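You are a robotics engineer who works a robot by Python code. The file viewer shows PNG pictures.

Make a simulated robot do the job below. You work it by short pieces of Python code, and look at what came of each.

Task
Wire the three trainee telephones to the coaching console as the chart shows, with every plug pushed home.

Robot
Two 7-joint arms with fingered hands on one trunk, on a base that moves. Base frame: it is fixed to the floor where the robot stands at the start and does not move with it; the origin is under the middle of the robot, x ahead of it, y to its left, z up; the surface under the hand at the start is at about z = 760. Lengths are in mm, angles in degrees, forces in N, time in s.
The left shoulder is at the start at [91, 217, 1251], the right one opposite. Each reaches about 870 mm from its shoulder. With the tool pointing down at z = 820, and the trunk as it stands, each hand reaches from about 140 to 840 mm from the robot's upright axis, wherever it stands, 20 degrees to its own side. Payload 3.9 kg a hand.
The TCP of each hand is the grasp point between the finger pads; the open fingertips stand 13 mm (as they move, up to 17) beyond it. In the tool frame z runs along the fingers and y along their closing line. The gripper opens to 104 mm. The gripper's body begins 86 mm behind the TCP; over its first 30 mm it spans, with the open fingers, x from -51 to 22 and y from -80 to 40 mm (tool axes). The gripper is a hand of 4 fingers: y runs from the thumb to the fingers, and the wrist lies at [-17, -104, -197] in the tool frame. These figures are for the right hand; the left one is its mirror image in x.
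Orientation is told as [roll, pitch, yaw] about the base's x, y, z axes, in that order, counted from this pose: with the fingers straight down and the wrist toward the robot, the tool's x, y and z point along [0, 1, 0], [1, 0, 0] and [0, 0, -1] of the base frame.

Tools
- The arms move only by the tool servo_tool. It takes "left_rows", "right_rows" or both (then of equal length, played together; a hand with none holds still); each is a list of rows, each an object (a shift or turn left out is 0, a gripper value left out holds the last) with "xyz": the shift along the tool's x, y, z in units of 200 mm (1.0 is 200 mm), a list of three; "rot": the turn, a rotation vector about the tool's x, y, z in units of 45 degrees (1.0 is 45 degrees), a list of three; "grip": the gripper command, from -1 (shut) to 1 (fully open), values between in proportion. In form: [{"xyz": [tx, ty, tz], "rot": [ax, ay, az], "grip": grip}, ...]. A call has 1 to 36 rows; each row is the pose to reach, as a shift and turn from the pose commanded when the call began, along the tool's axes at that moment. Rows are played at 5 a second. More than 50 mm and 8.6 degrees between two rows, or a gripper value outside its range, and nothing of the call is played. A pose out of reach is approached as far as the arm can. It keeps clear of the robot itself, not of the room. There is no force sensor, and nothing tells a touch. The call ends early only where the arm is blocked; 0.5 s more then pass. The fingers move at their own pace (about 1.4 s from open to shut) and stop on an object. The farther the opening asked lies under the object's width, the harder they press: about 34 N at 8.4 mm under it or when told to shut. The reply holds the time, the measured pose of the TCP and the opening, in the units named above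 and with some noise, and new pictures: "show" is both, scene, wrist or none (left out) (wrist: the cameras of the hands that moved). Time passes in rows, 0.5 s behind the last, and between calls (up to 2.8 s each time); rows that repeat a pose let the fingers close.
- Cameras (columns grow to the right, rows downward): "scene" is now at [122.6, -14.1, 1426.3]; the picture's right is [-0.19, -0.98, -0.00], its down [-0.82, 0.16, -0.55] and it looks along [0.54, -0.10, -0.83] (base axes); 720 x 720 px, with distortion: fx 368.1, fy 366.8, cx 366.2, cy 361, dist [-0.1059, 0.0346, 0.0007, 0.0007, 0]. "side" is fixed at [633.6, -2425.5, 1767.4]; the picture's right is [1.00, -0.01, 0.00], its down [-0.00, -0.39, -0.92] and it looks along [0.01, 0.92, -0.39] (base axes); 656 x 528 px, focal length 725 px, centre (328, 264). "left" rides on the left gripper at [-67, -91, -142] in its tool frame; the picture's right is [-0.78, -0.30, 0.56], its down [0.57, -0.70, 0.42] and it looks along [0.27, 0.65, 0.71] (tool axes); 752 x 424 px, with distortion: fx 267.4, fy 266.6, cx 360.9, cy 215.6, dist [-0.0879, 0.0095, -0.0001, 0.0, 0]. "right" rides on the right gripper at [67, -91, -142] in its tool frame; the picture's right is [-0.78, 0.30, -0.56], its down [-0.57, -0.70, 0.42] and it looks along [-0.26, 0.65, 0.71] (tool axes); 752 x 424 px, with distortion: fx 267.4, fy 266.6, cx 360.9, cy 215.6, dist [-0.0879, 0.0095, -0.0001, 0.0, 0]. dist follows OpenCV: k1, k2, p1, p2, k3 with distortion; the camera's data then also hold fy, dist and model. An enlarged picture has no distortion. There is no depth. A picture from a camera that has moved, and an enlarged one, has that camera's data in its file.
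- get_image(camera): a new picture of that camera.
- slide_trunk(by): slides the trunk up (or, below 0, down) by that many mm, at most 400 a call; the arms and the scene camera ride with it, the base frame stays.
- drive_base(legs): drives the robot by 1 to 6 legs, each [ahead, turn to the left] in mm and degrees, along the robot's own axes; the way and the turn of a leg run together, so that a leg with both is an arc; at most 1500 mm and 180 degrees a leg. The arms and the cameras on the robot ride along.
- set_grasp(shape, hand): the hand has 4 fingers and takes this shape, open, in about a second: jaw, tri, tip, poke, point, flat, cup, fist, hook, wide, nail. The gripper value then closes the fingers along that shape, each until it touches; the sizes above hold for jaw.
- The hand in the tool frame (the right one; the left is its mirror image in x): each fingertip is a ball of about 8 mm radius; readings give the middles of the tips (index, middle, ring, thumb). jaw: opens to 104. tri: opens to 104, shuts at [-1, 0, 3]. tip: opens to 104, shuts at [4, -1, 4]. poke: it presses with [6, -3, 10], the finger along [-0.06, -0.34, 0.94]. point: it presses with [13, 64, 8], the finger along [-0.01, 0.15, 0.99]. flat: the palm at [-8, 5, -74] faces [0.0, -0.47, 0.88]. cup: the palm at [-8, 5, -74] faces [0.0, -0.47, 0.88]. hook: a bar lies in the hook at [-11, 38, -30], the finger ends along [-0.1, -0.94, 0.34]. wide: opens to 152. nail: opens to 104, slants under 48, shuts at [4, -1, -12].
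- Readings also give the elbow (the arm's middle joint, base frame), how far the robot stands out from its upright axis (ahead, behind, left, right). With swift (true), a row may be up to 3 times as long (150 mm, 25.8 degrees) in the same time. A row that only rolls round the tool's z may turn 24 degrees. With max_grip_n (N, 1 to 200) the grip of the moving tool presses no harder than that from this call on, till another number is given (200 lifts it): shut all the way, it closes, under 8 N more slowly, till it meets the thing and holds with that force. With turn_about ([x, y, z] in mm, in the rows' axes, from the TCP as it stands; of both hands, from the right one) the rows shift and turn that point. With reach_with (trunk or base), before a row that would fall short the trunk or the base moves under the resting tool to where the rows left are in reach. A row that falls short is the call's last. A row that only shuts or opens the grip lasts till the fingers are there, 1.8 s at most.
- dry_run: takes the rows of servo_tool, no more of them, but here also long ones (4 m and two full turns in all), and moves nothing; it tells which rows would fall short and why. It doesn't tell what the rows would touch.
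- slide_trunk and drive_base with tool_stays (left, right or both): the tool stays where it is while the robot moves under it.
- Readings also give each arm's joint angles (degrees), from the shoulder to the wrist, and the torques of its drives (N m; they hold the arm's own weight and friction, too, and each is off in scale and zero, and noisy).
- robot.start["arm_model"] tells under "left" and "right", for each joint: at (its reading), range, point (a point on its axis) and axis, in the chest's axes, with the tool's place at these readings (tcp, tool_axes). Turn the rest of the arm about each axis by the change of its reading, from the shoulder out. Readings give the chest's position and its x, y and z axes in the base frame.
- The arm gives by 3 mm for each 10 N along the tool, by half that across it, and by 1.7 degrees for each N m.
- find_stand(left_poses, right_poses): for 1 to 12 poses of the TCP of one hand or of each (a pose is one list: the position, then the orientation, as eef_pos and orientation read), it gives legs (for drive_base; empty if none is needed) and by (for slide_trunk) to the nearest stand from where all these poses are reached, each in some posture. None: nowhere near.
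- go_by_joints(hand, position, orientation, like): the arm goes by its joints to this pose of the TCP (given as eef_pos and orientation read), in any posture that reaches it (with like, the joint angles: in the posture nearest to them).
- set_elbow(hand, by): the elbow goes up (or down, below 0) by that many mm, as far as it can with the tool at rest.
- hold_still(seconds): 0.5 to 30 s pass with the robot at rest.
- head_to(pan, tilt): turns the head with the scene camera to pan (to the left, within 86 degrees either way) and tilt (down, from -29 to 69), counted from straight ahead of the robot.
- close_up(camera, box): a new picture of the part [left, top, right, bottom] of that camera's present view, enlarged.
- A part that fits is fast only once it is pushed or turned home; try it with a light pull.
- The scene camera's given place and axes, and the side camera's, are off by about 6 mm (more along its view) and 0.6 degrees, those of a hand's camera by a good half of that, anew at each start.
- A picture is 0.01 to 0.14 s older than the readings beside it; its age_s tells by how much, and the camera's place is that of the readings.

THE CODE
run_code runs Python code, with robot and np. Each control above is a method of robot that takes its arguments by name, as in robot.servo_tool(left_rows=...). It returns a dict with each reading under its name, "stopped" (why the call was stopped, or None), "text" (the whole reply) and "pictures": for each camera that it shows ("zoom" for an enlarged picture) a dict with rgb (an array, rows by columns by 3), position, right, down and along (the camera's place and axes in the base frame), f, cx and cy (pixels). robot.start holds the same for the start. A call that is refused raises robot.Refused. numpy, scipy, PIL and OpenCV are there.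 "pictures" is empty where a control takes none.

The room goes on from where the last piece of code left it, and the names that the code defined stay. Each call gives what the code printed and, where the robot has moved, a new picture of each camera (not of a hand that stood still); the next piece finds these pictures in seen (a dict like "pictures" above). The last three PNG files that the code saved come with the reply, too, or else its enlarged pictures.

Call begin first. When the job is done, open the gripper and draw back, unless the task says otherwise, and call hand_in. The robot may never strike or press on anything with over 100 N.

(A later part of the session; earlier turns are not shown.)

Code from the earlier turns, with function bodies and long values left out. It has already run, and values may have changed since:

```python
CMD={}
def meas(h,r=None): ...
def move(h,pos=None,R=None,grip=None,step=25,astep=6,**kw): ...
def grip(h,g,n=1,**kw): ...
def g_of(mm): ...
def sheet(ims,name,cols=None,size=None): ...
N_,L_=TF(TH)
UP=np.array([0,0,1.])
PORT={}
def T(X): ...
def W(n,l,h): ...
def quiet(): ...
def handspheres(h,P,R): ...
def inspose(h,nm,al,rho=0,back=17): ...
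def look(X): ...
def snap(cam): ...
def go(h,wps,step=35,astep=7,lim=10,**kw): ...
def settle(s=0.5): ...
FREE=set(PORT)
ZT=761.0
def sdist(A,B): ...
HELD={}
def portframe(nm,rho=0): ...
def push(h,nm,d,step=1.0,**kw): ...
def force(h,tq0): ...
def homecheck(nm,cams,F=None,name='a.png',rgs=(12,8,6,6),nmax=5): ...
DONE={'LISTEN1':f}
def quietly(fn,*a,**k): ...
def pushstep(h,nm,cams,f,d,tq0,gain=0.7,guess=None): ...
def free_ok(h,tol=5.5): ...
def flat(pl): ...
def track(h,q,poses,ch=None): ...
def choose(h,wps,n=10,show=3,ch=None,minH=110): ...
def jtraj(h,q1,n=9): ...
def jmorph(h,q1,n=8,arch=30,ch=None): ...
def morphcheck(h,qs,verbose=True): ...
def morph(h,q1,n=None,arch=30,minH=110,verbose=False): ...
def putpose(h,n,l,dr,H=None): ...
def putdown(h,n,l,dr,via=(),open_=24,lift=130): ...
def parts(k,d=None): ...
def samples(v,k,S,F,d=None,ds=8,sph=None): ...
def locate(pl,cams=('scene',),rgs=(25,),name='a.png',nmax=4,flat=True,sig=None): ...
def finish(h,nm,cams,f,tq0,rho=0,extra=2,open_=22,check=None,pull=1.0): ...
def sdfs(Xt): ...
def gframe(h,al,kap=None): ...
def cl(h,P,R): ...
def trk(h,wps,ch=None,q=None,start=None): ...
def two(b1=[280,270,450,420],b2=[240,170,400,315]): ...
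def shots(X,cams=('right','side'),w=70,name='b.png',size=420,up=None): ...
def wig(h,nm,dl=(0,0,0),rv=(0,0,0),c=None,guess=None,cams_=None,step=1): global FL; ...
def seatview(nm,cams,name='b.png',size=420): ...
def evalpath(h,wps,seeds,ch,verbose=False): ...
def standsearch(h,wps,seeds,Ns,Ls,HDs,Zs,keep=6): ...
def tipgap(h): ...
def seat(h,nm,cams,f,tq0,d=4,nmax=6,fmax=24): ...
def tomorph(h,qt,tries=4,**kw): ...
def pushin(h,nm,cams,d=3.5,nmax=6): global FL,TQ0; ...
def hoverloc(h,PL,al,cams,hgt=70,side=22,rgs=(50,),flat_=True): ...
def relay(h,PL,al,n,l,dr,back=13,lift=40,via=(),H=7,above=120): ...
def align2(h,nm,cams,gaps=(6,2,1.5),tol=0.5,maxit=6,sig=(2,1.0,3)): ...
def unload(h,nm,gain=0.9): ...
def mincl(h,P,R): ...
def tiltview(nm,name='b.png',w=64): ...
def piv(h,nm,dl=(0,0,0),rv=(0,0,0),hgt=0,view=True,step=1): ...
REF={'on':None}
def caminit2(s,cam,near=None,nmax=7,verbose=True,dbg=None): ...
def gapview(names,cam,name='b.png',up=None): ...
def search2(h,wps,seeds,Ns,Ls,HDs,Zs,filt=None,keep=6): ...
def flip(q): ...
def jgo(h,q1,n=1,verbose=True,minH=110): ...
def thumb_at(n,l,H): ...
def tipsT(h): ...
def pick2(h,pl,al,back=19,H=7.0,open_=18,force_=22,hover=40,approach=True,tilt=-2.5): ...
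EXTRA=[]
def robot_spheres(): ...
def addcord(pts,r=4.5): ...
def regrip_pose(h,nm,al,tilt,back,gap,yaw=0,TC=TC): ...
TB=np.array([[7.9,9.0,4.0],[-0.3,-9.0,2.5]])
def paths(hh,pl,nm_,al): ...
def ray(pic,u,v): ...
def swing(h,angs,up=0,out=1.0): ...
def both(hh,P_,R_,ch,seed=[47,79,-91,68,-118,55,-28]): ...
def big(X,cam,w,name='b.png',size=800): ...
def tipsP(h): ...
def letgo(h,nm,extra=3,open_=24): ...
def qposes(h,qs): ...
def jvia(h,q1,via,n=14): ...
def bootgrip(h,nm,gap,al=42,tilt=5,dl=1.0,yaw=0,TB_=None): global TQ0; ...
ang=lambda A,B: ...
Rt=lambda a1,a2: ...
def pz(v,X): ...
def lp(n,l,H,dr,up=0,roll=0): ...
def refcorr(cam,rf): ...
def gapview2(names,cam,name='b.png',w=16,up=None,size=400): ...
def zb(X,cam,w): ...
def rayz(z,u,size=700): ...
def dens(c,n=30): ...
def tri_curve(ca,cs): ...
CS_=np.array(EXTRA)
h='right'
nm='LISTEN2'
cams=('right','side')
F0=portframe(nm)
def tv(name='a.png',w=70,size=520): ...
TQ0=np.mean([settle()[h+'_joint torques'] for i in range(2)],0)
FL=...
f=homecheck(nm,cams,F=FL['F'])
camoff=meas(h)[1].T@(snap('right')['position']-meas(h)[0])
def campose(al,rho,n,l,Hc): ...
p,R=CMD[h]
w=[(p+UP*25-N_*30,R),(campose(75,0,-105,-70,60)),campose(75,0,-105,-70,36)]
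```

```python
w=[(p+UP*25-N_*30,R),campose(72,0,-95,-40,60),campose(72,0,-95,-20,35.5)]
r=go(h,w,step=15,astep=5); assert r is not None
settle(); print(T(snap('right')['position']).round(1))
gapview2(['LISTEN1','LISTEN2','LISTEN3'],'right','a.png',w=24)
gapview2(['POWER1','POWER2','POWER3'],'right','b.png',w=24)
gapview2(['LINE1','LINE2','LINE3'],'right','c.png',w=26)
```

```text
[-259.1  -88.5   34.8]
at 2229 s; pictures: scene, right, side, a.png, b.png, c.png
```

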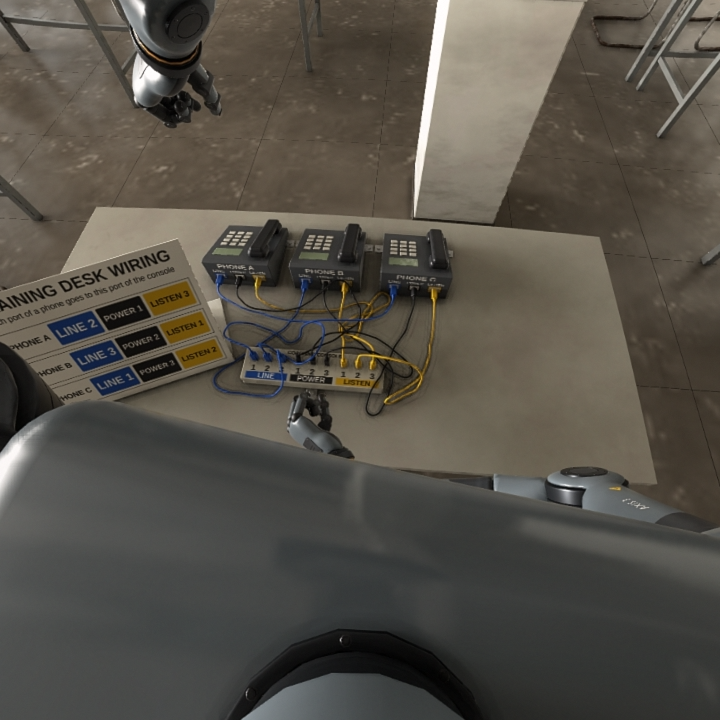

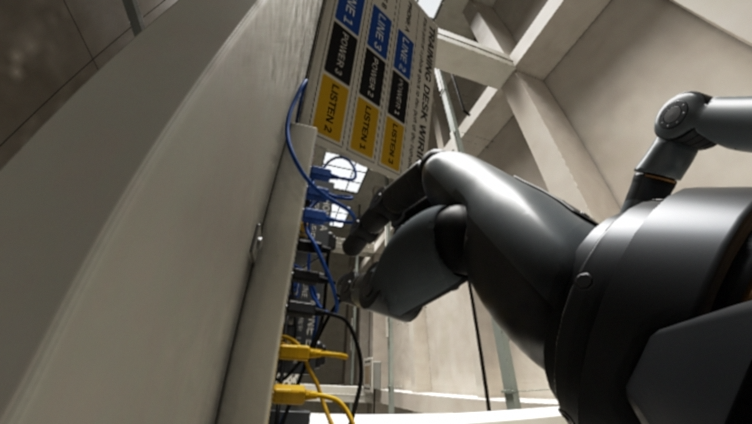

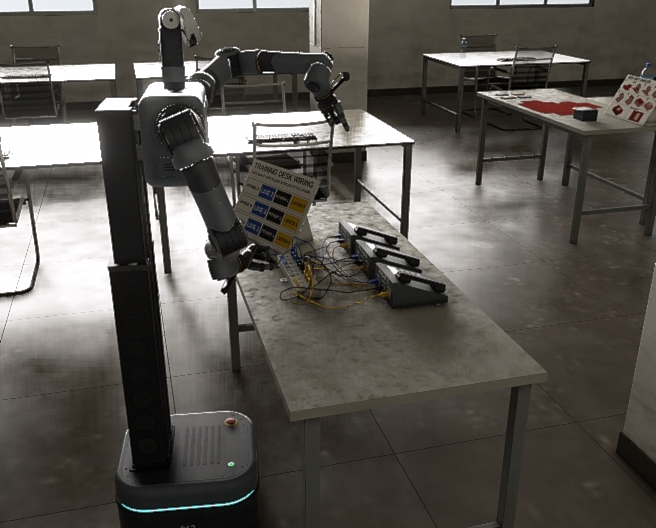

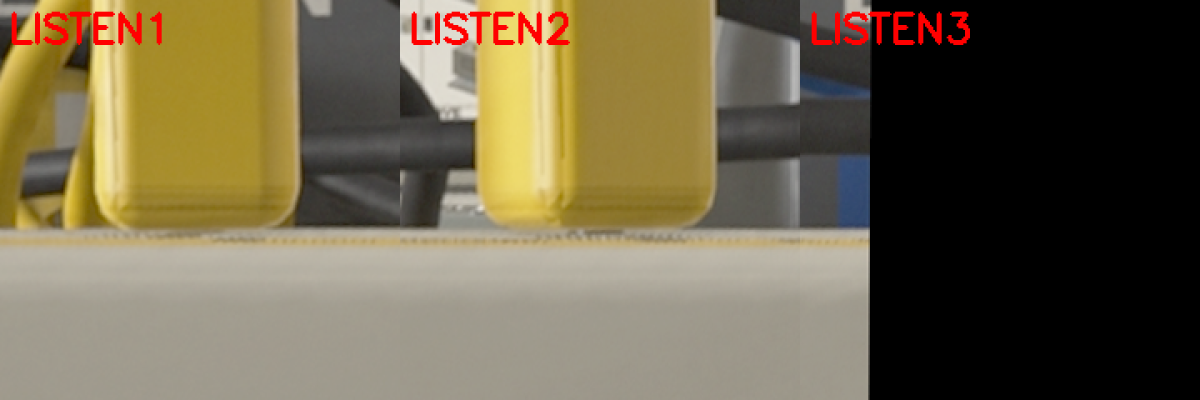

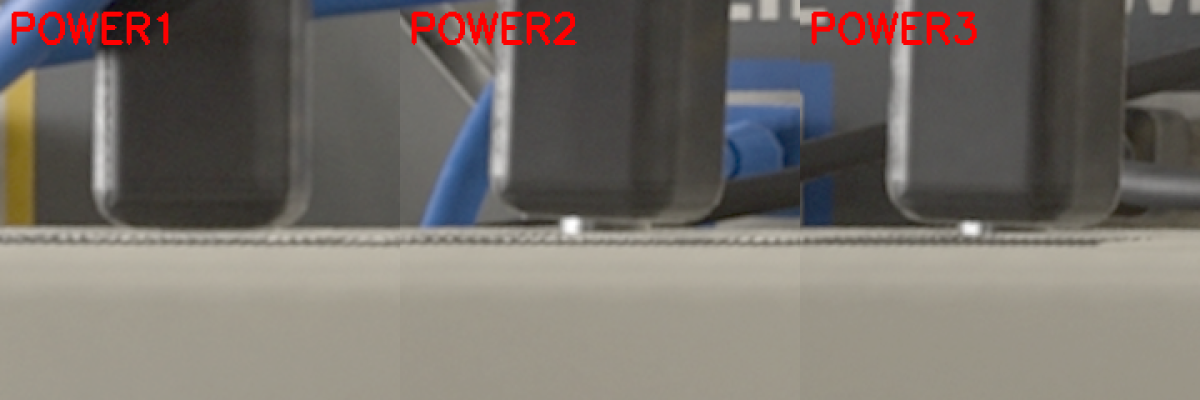

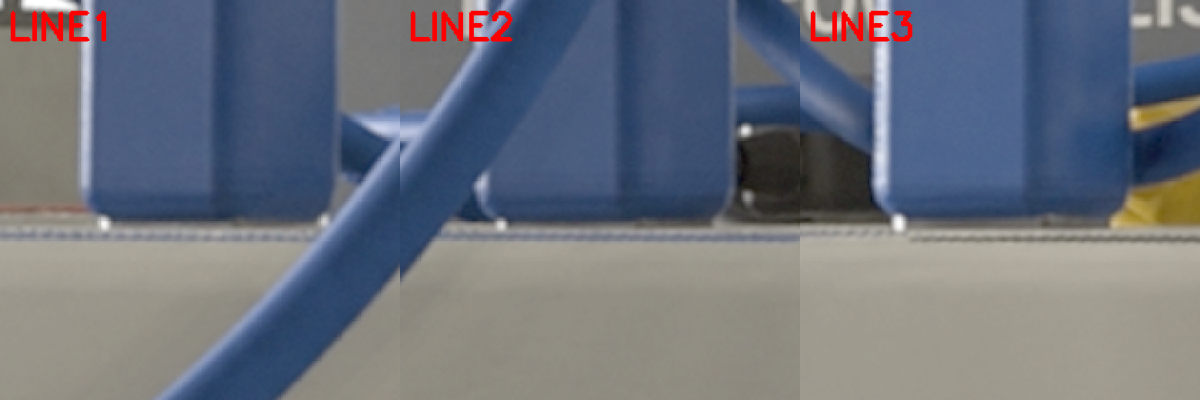

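```python
r=go(h,[campose(72,-8,-105,-75,35.5)],step=15,astep=5); assert r is not None
settle(); print(T(snap('right')['position']).round(1))
gapview2(['LISTEN2','LISTEN3','POWER3'],'right','c.png',w=24)
look(W(0,0,60))
za=zb(W(0,10,70),'scene',130); zs=zb(W(0,10,70),'side',130)
sheet([(255*(za['rgb']/255.)**0.7).astype(np.uint8)],'a.png',size=700); sheet([(255*(zs['rgb']/255.)**0.7).astype(np.uint8)],'b.png',size=700)
```

```text
[-276.5 -120.3   34.1]
at 2233 s; pictures: scene, right, side, c.png, a.png, b.png
```

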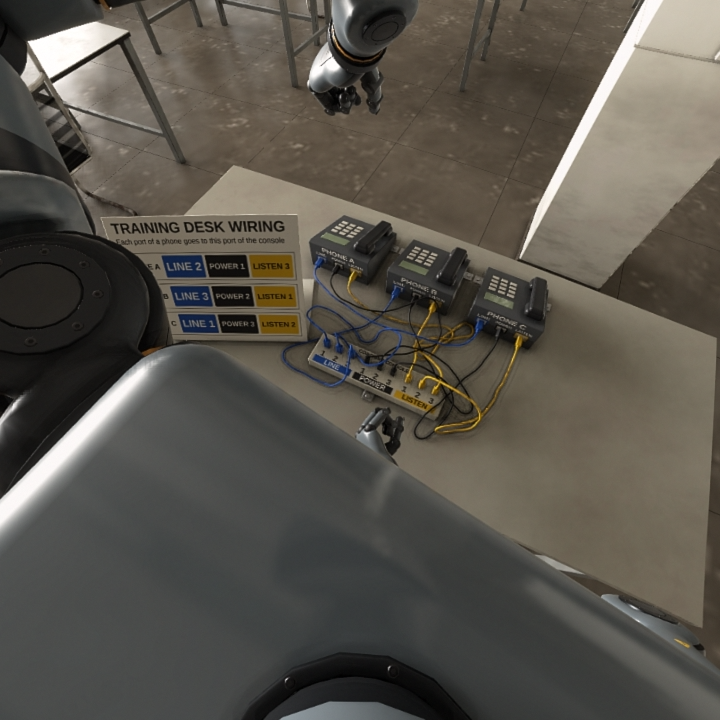

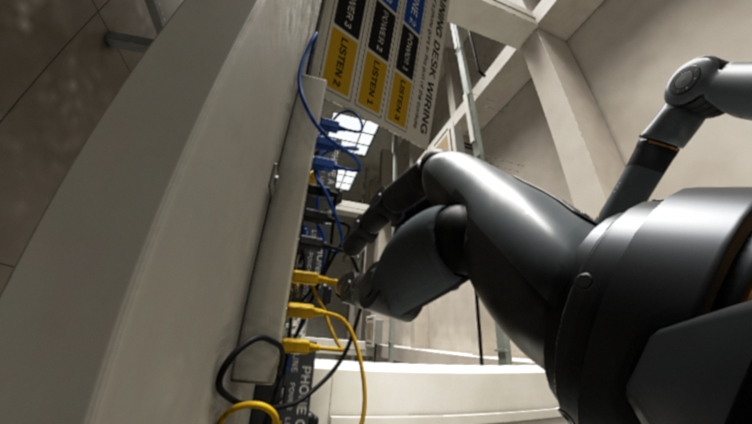

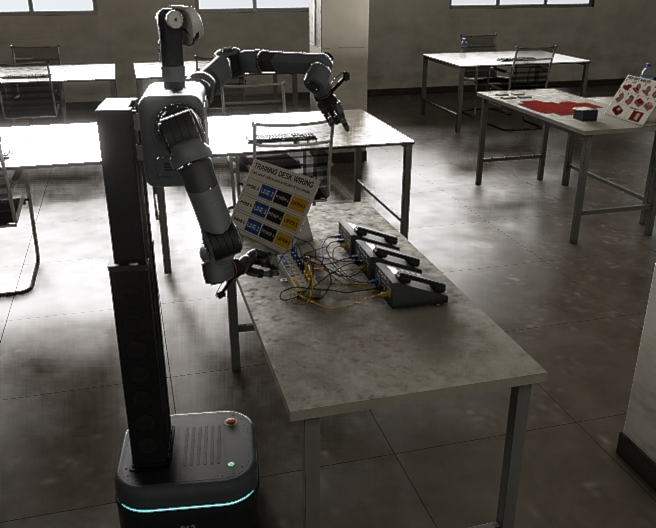

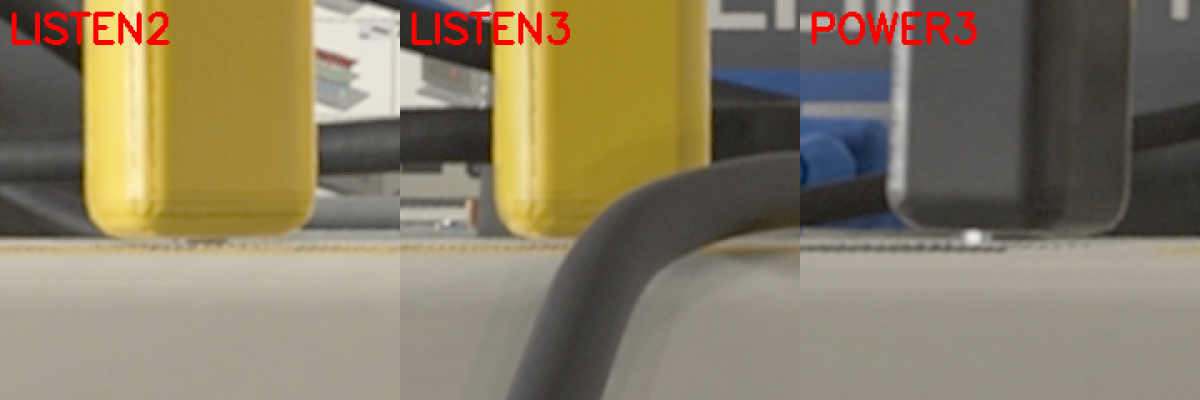

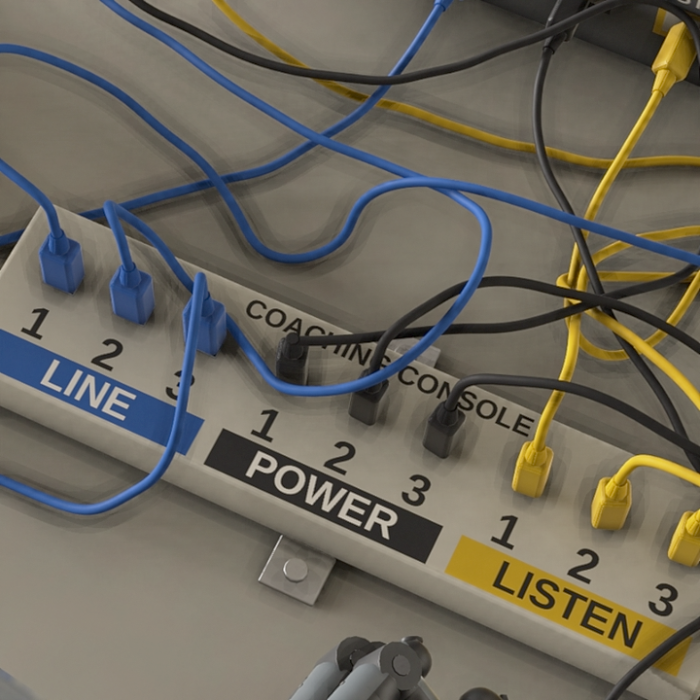

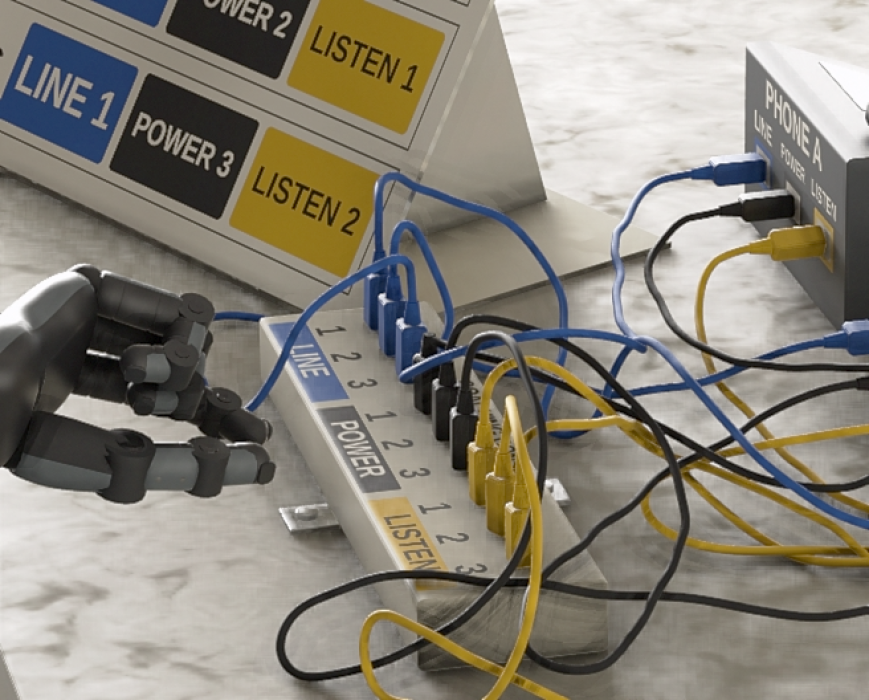

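```python
print('blue',tri_curve([(235,330),(265,375),(300,392),(340,389),(370,380),(410,360),(450,320),(480,270),(487,235)],[(449,325),(435,345),(415,368),(402,378),(415,370),(450,353),(500,337),(560,331),(620,336),(642,345)]))
print('blue front',tri_curve([(300,392),(340,389),(370,380),(410,360),(450,320)],[(402,378),(415,370),(450,353),(500,337),(560,331),(620,336)]))
print('P2',tri_curve([(375,365),(385,335),(420,303),(470,283)],[(446,370),(448,340),(458,324),(475,319),(510,324),(540,335)]))
nm='POWER3'; F0=portframe(nm)
Pb,Rb,tc=regrip_pose(h,nm,42,5,31.5,0.5,yaw=-3,TC=TB); Pb=Pb-N_*2.2+L_*1.5+UP*1.0
print(cl(h,Pb,Rb))
p,R=CMD[h]
w=[(p+UP*25,R),(Pb-N_*55+UP*15-L_*5,Rb),(Pb-N_*18+UP*4-L_*2,Rb),(Pb,Rb)]
trk(h,w); quiet()
```

```text
blue [[  5.   59.   42.    0.1]
 [-10.   39.   46.    0. ]
 [-13.   22.   53.    0.1]
 [-10.    7.   65.    0.1]
 [ -7.   -3.   75.    0. ]
 [  6.  -14.   79.    0.2]
 [ 24.  -22.   85.    0.4]
 [ 48.  -23.   85.    0.1]
 [ 66.  -19.   80.    0.2]]
blue front [[-13.   22.   53.    0.1]
 [-10.    7.   63.    0.3]
 [ -5.   -3.   70.    0.2]
 [  6.  -14.   79.    0.2]
 [ 24.  -22.   85.    0.4]]
P2 [[  1.   -2.   73.    0. ]
 [  8.   -2.   86.    0.1]
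 [ 25.   -9.   86.    0.1]
 [ 41.  -22.   87.    5. ]]
{'console': 30, 'plugs': 2}
[-105.  -75.  101.] q [  19.   21. -100.   96.  101.   65. -138.] m 34 clr 117 body 66 other 311
[-57. -37.  85.] q [  35.   24.  -89.   99.  146.   36. -140.] m 18 clr 121 body 62 other 310
[-20. -34.  74.] q [  37.   21.  -88.   91.  147.   32. -138.] m 17 clr 139 body 108 other 310
[ -2. -32.  70.] q [  38.   20.  -87.   88.  147.   29. -137.] m 17 clr 129 body 117 other 310
at 2233 s; pictures: n.png
```

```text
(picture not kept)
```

```python
r=go(h,w[:2],step=15,astep=5); assert r is not None
r=go(h,w[2:],step=4,lim=0); assert r is not None
settle(); print(tipsT(h),np.linalg.norm(meas(h)[0]-CMD[h][0]))
REF['on']='LISTEN1'; tv()
```

```text
[array([ -1. , -15.6,  64.3]), array([ -1.4, -45.3,  61.7])] 2.4412429560645803
  ref LISTEN1 cam corr (N,L,H) [ 0.32 -0.49  0.5 ] [(90, 0.7)]
at 2239 s; pictures: scene, right, side, a.png
```

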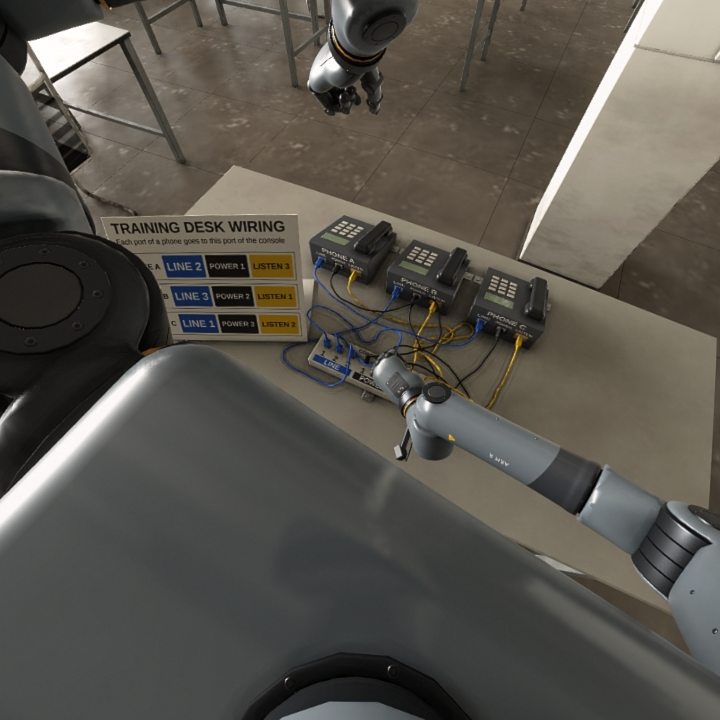

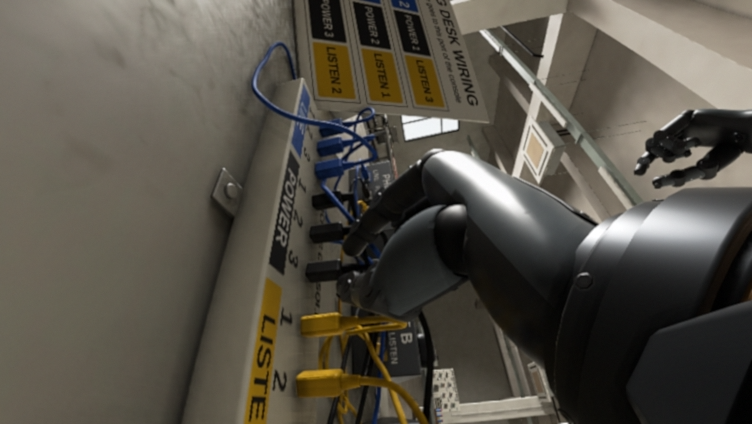

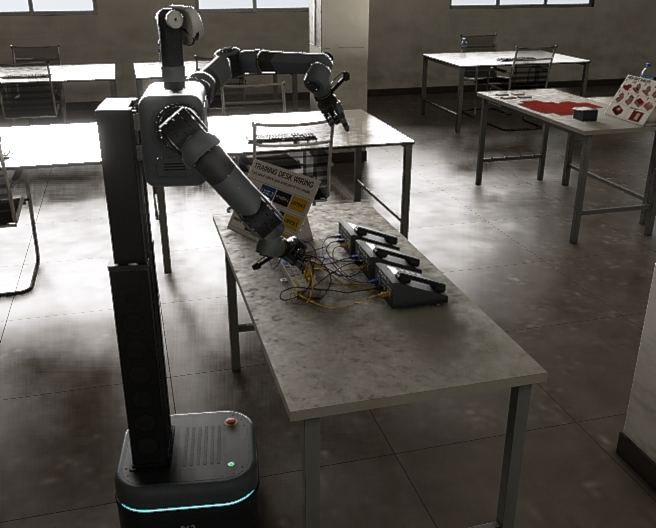

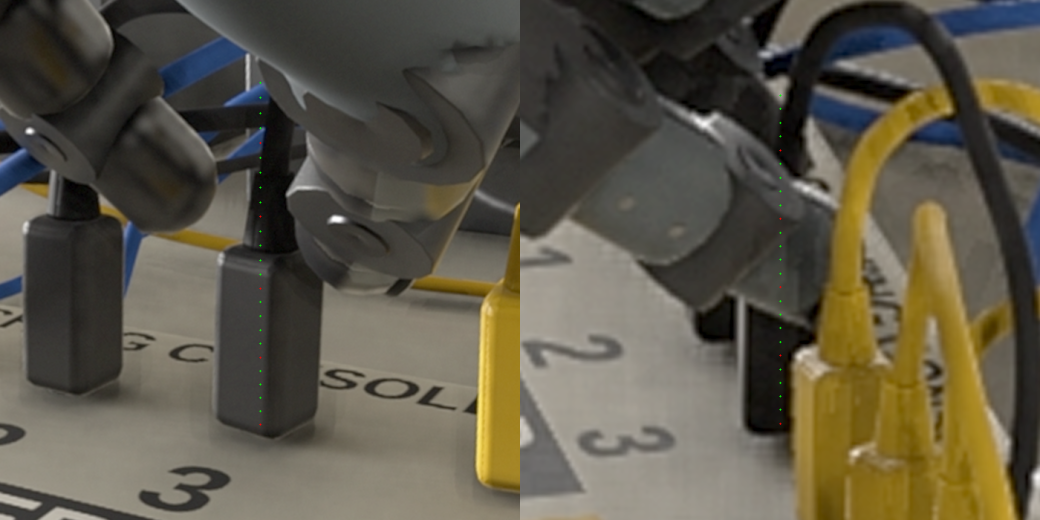

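```python
def bootpress(h,nm,Fmax=14,n=8,bias=0.15):
    global TQ0
    F0=portframe(nm)
    TQ0=np.mean([settle()[h+'_joint torques'] for i in range(2)],0)
    grip(h,-1,3,max_grip_n=10); settle(); t0=tipsT(h); print('closed',t0,round(tipgap(h),1),(F0.T@force(h,TQ0)).round(1))
    if tipgap(h)<0.3: print('pinch missed'); return False
    for i in range(n):
        p,R=CMD[h]; move(h,p+F0[:,0]*(2.0 if i<3 else 1.5)-F0[:,1]*bias,R,step=1); settle(); Fo=F0.T@force(h,TQ0); t=tipsT(h); print(Fo.round(1),t,round(tipgap(h),1))
        mid=(t[0]+t[1])/2; d=W(*mid)-PORT[nm]; lat=np.linalg.norm(F0[:,1:].T@d)
        if lat>5 or tipgap(h)>6: print('tips wander'); return False
        if Fo[0]>Fmax: return True
    return False
p,R=CMD[h]; move(h,p+UP*1.2+N_*0.6,R,step=1.5)
ok=bootpress(h,nm); print(ok); tv()
```

```text
closed [array([ -0.4, -23.2,  63.4]), array([  0.2, -42.1,  64.6])] 3.0 [ 1.9 -1.6  0.5]
[ 1.7 -1.2 -0.2] [array([ -0.8, -24. ,  62.8]), array([  0.7, -40.7,  64. ])] 0.9
[ 5.4 -1.4 -0.2] [array([ -1.7, -22.8,  63.6]), array([  1.2, -39.8,  66.4])] 1.5
[ 9.4 -2.   0.5] [array([ -0.2, -23.1,  62.9]), array([  2.2, -40.2,  65.7])] 1.5
[11.4 -3.  -0.2] [array([ -1.2, -22.7,  62.9]), array([  2.1, -39.6,  65.5])] 1.4
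[13.8 -3.5  0.9] [array([ -1.3, -22.5,  62.7]), array([  2. , -39.4,  65.3])] 1.4
[15.4 -3.3  0.2] [array([ -1.1, -21.3,  61.7]), array([  2.2, -38.2,  64.2])] 1.4
True
  ref LISTEN1 cam corr (N,L,H) [-0.04 -0.12 -0.2 ] [(87, 0.7)]
at 2250 s; pictures: scene, right, side, a.png
```

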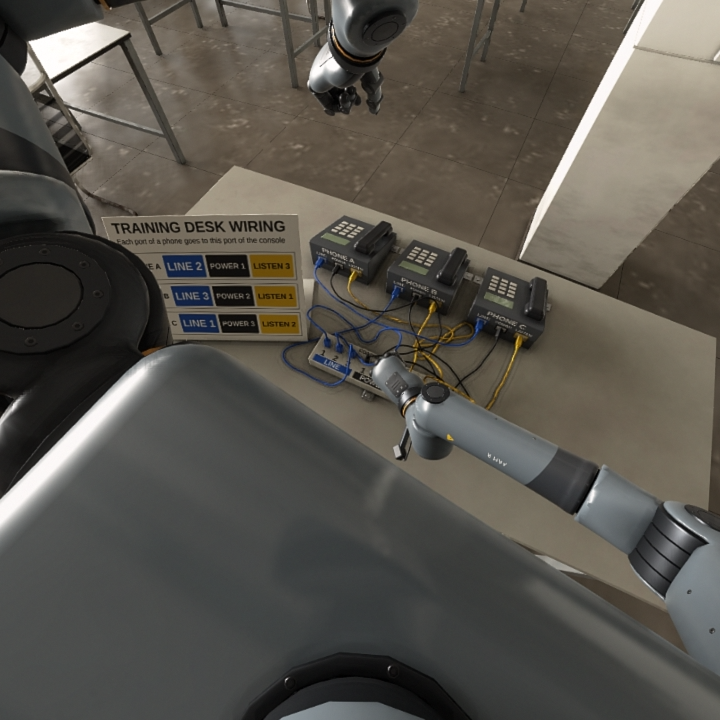

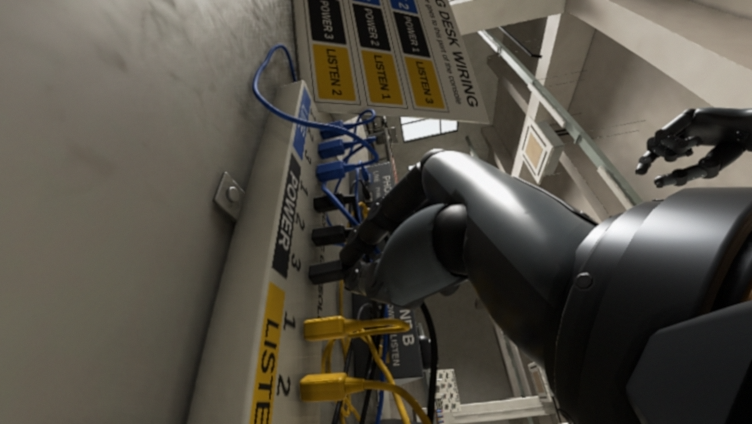

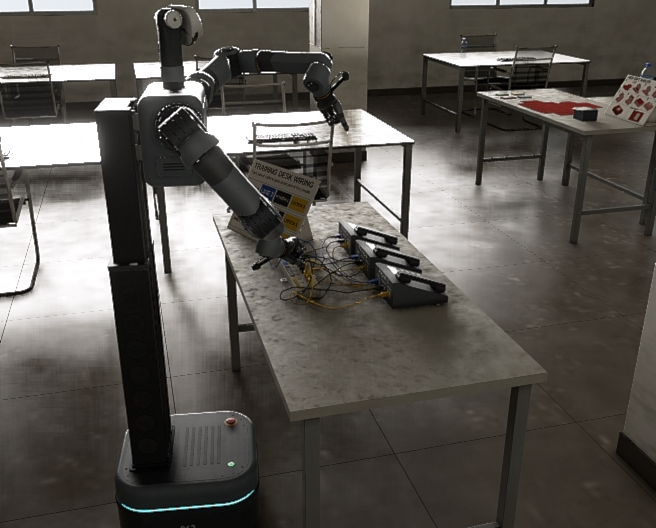

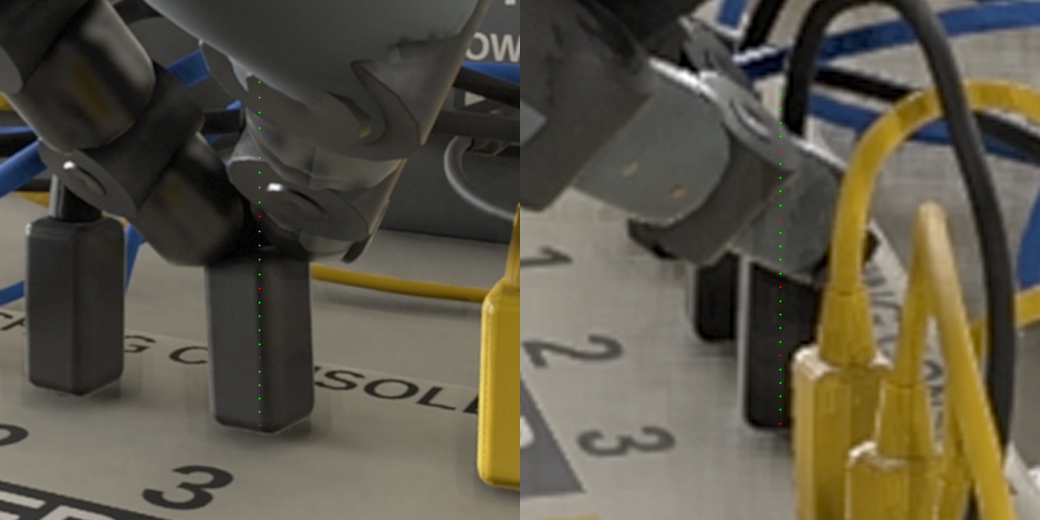

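```python
for dl in [(-1.5,-1,0),(-1,-0.5,-1.2)]:
    p,R=CMD[h]; move(h,p+N_*dl[0]+L_*dl[1]+UP*dl[2],R,step=1); settle(); print((F0.T@force(h,TQ0)).round(1),tipsT(h))
tv('b.png')
push(h,nm,-9,step=1.5); settle(); print((F0.T@force(h,TQ0)).round(1))
grip(h,g_of(13),3)
p,R=CMD[h]; r=move(h,p-N_*15+UP*3-L_*2,R,step=3); r=move(h,p-N_*55+UP*12-L_*6,R,step=6)
r=go(h,[campose(72,0,-95,-20,55),campose(72,0,-95,-20,35.5)],step=15,astep=5); assert r is not None
settle(); print(T(snap('right')['position']).round(1))
gapview2(['POWER1','POWER2','POWER3'],'right','a.png',w=24)
```

```text
[14.8 -2.2 -0.9] [array([ -3.3, -21.7,  61.2]), array([ -0. , -38.6,  63.7])]
[16.4 -2.6  0.1] [array([ -3.4, -20.9,  61.7]), array([  0.2, -37.1,  64.3])]
  ref LISTEN1 cam corr (N,L,H) [ 0.43 -1.59  0.09] [(90, 0.6)]
[ 4.7 -2.3 -0.2]
[-258.7  -91.2   35.7]
at 2262 s; pictures: scene, right, side, b.png, a.png
```

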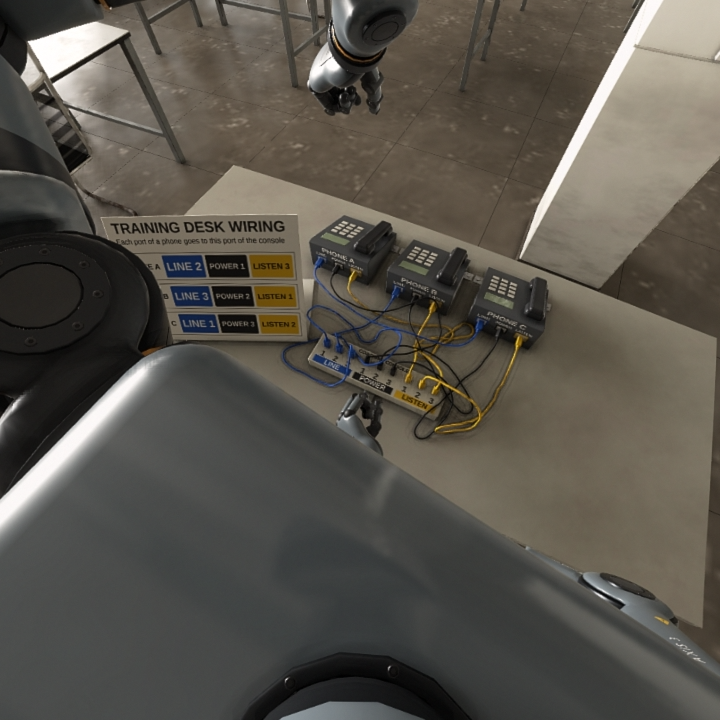

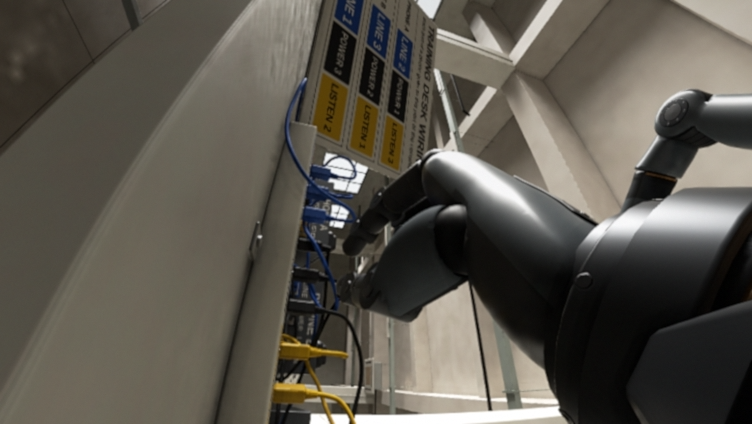

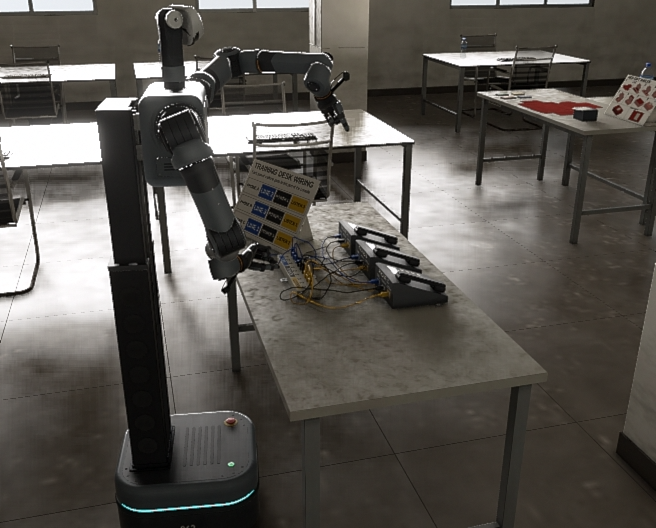

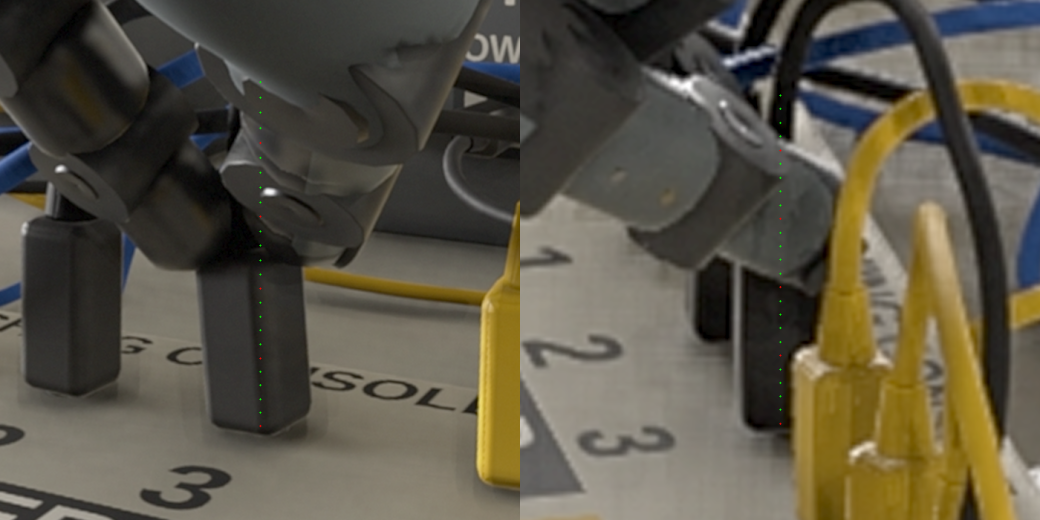

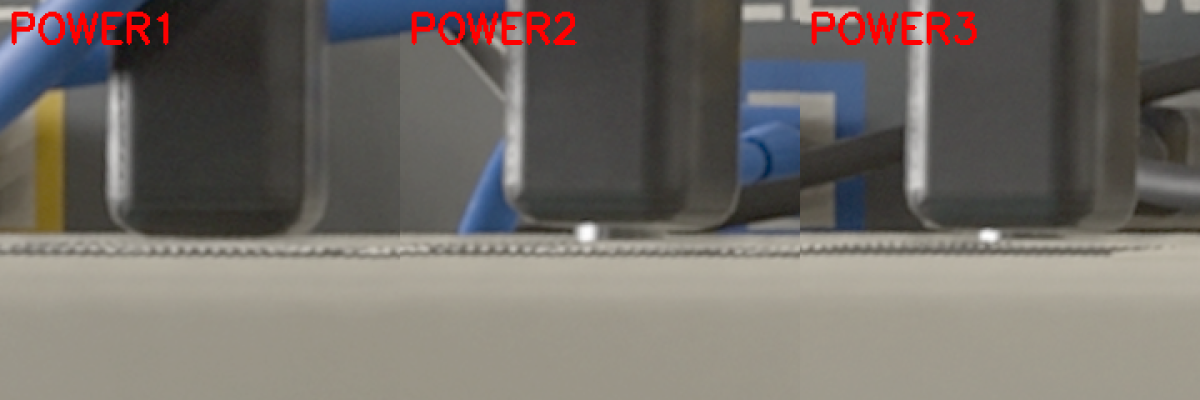

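```python
Pb,Rb,tc=regrip_pose(h,nm,42,5,31.5,0.5,yaw=-3,TC=TB); Pb=Pb-N_*2.0+L_*0.8+UP*2.0
p,R=CMD[h]
w=[(p+UP*25,R),(Pb-N_*55+UP*15-L_*5,Rb),(Pb-N_*18+UP*4-L_*2,Rb),(Pb,Rb)]
r=go(h,w[:2],step=15,astep=5); assert r is not None
r=go(h,w[2:],step=4,lim=0); assert r is not None
settle(); print(tipsT(h))
def plugtilt(nm):
    f,ls=quietly(homecheck,nm,cams,F=DONE[nm]['F'],rgs=(16,10,6,6)); return f,ls[-2]
f,l_=plugtilt(nm); print(l_)
TQ0=np.mean([settle()[h+'_joint torques'] for i in range(2)],0)
grip(h,-1,3,max_grip_n=12); settle(); print('closed',tipsT(h),round(tipgap(h),1),(F0.T@force(h,TQ0)).round(1))
for i in range(9):
    f,l_=plugtilt(nm); a_=F0.T@f['F'][:,0]; lat=np.clip(a_[1:]*30*0.5,-0.8,0.8)
    p,R=CMD[h]; move(h,p-UP*2+F0[:,1:]@lat,R,step=1); settle(); Fo=F0.T@force(h,TQ0); t=tipsT(h); print(l_[7:],'| lat',lat.round(1),Fo.round(1),t,round(tipgap(h),1))
    if Fo[0]>21 or tipgap(h)>6 or np.linalg.norm(((t[0]+t[1])/2-T(PORT[nm]))[:2])>5: break
f,l_=plugtilt(nm); print(l_); tv('b.png')
```

```text
[array([ -0.2, -18. ,  64.9]), array([ -0.5, -49.2,  61.9])]
POWER3 tip depth 8.66  lateral 0.06 -2.09  tilt -0.4 -4.3 roll 13.4  shoulder gap 0.51
closed [array([ -1.4, -23.5,  65.7]), array([  1.8, -41.4,  66.5])] 2.2 [ 1.2 -2.8 -0.4]
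tip depth 8.28  lateral 1.59 -0.94  tilt 3.2 1.2 roll 8.3  shoulder gap 0.90 | lat [0.8 0.3] [ 3.7 -1.5  0.7] [array([ -2.9, -22.2,  64.9]), array([  0.4, -40.1,  65.7])] 2.2
tip depth 8.36  lateral 1.49 -0.96  tilt 2.6 0.5 roll 11.5  shoulder gap 0.83 | lat [0.7 0.1] [ 7.3 -0.7  0.4] [array([ -3.1, -22.2,  63.3]), array([  0.7, -40.5,  64.8])] 2.8
tip depth 8.86  lateral 0.29 -0.32  tilt 2.2 -0.5 roll 12.2  shoulder gap 0.33 | lat [ 0.6 -0.1] [ 8.6 -1.4  0.4] [array([ -3.7, -21.6,  63.7]), array([  0.2, -40. ,  65.2])] 2.8
tip depth 8.98  lateral 0.21 -0.37  tilt 1.5 -1.0 roll 13.6  shoulder gap 0.22 | lat [ 0.4 -0.3] [13.2 -2.7  0.9] [array([ -5.4, -22.1,  63.2]), array([ -1.4, -39.4,  65.4])] 1.9
tip depth 9.04  lateral 0.21 -0.42  tilt 0.4 -2.3 roll 15.1  shoulder gap 0.15 | lat [ 0.1 -0.6] [14.7 -2.6 -0.3] [array([ -5.4, -22.2,  62.9]), array([ -1.4, -39.5,  65.1])] 1.9
tip depth 9.04  lateral 0.18 -0.50  tilt 0.2 -2.5 roll 14.3  shoulder gap 0.16 | lat [ 0.1 -0.6] [19.1 -2.8  0.3] [array([ -5.7, -22. ,  62.2]), array([ -1.7, -39.3,  64.3])] 1.9
tip depth 9.02  lateral -0.29 -0.38  tilt -0.8 -2.7 roll 14.7  shoulder gap 0.17 | lat [-0.2 -0.7] [22.  -3.2  0.7] [array([ -5. , -22.2,  61.8]), array([ -1.9, -39.5,  64. ])] 1.7
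POWER3 tip depth 9.00  lateral -0.64 -0.18  tilt -1.3 -2.7 roll 18.6  shoulder gap 0.18
  ref LISTEN1 cam corr (N,L,H) [ 0.41 -0.72  0.64] [(88, 0.6)]
at 2280 s; pictures: scene, right, side, a.png, b.png
```

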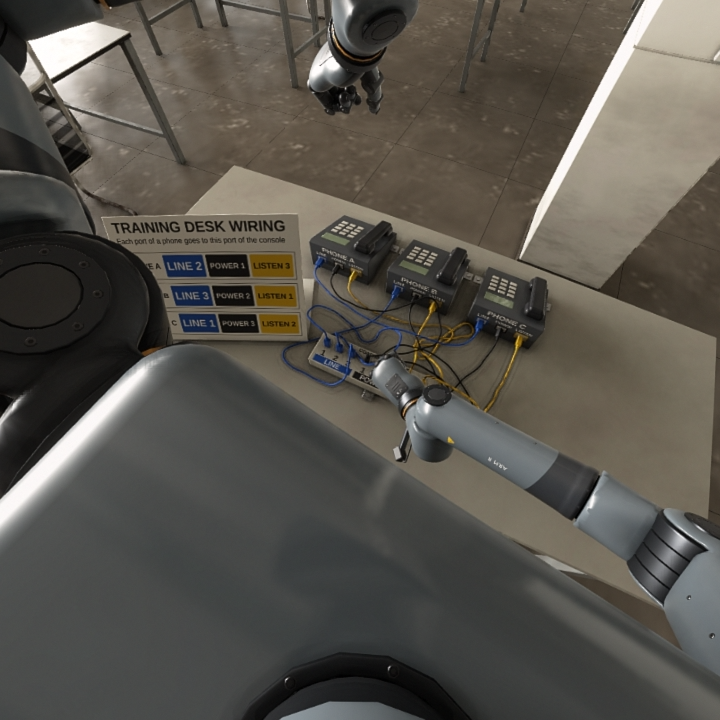

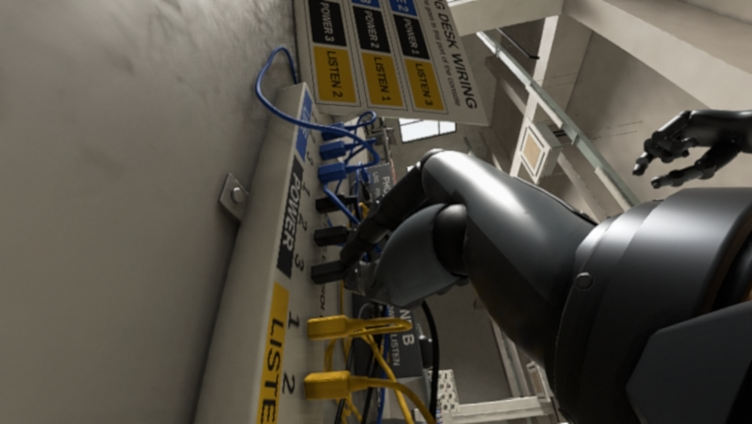

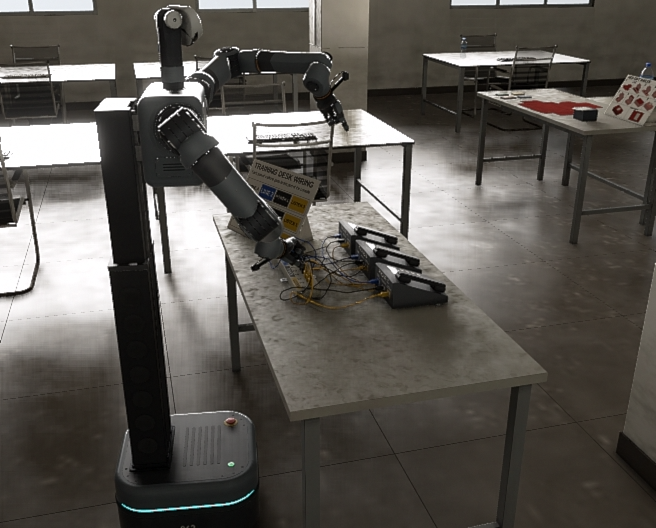

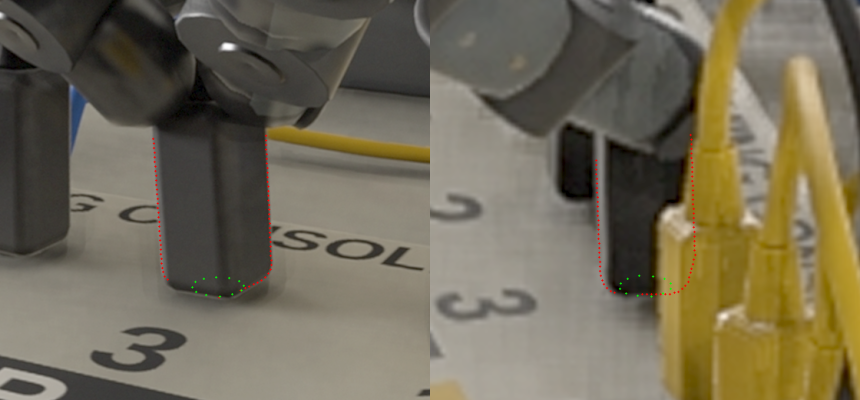

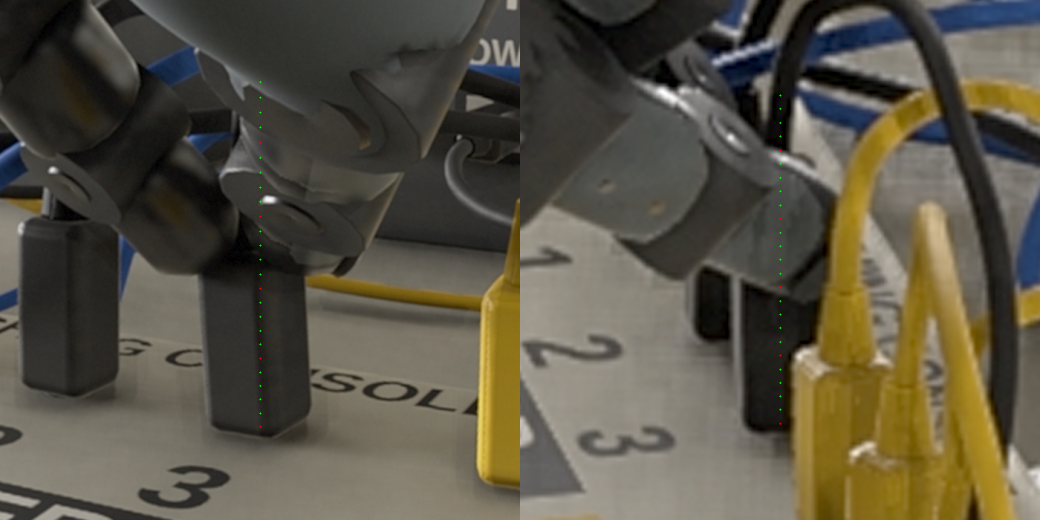

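```python
for dl in [(0.6,-1.8,0.5),(0.3,-1.5,0),(0,-1.2,0)]:
    p,R=CMD[h]; move(h,p+N_*dl[0]+L_*dl[1]+UP*dl[2],R,step=1); settle(); Fo=F0.T@force(h,TQ0); f,l_=plugtilt(nm); print(l_[7:],Fo.round(1),tipsT(h),round(tipgap(h),1))
    if (F0.T@f['F'][:,0])[2]>-0.005: break
tv('b.png')
```

```text
tip depth 9.02  lateral 0.38 -0.56  tilt 0.4 -3.0 roll 11.9  shoulder gap 0.17 [21.6 -3.3 -1.3] [array([ -4.8, -23.7,  61.1]), array([ -2. , -40.1,  62.8])] 0.8
tip depth 9.35  lateral -0.08 -0.34  tilt -0.6 -0.6 roll 15.3  shoulder gap -0.15 [20.9 -4.2 -2.2] [array([ -6.1, -24.5,  61.6]), array([ -3.3, -40.9,  63.3])] 0.8
tip depth 9.02  lateral 0.09 -0.57  tilt 0.6 -0.4 roll 20.8  shoulder gap 0.18 [20.1 -3.8 -3. ] [array([ -4.5, -24.9,  61. ]), array([ -1.7, -41.3,  62.7])] 0.8
  ref LISTEN1 cam corr (N,L,H) [-0.13 -0.18 -0.49] [(100, 0.8)]
at 2283 s; pictures: scene, side, a.png, b.png
```

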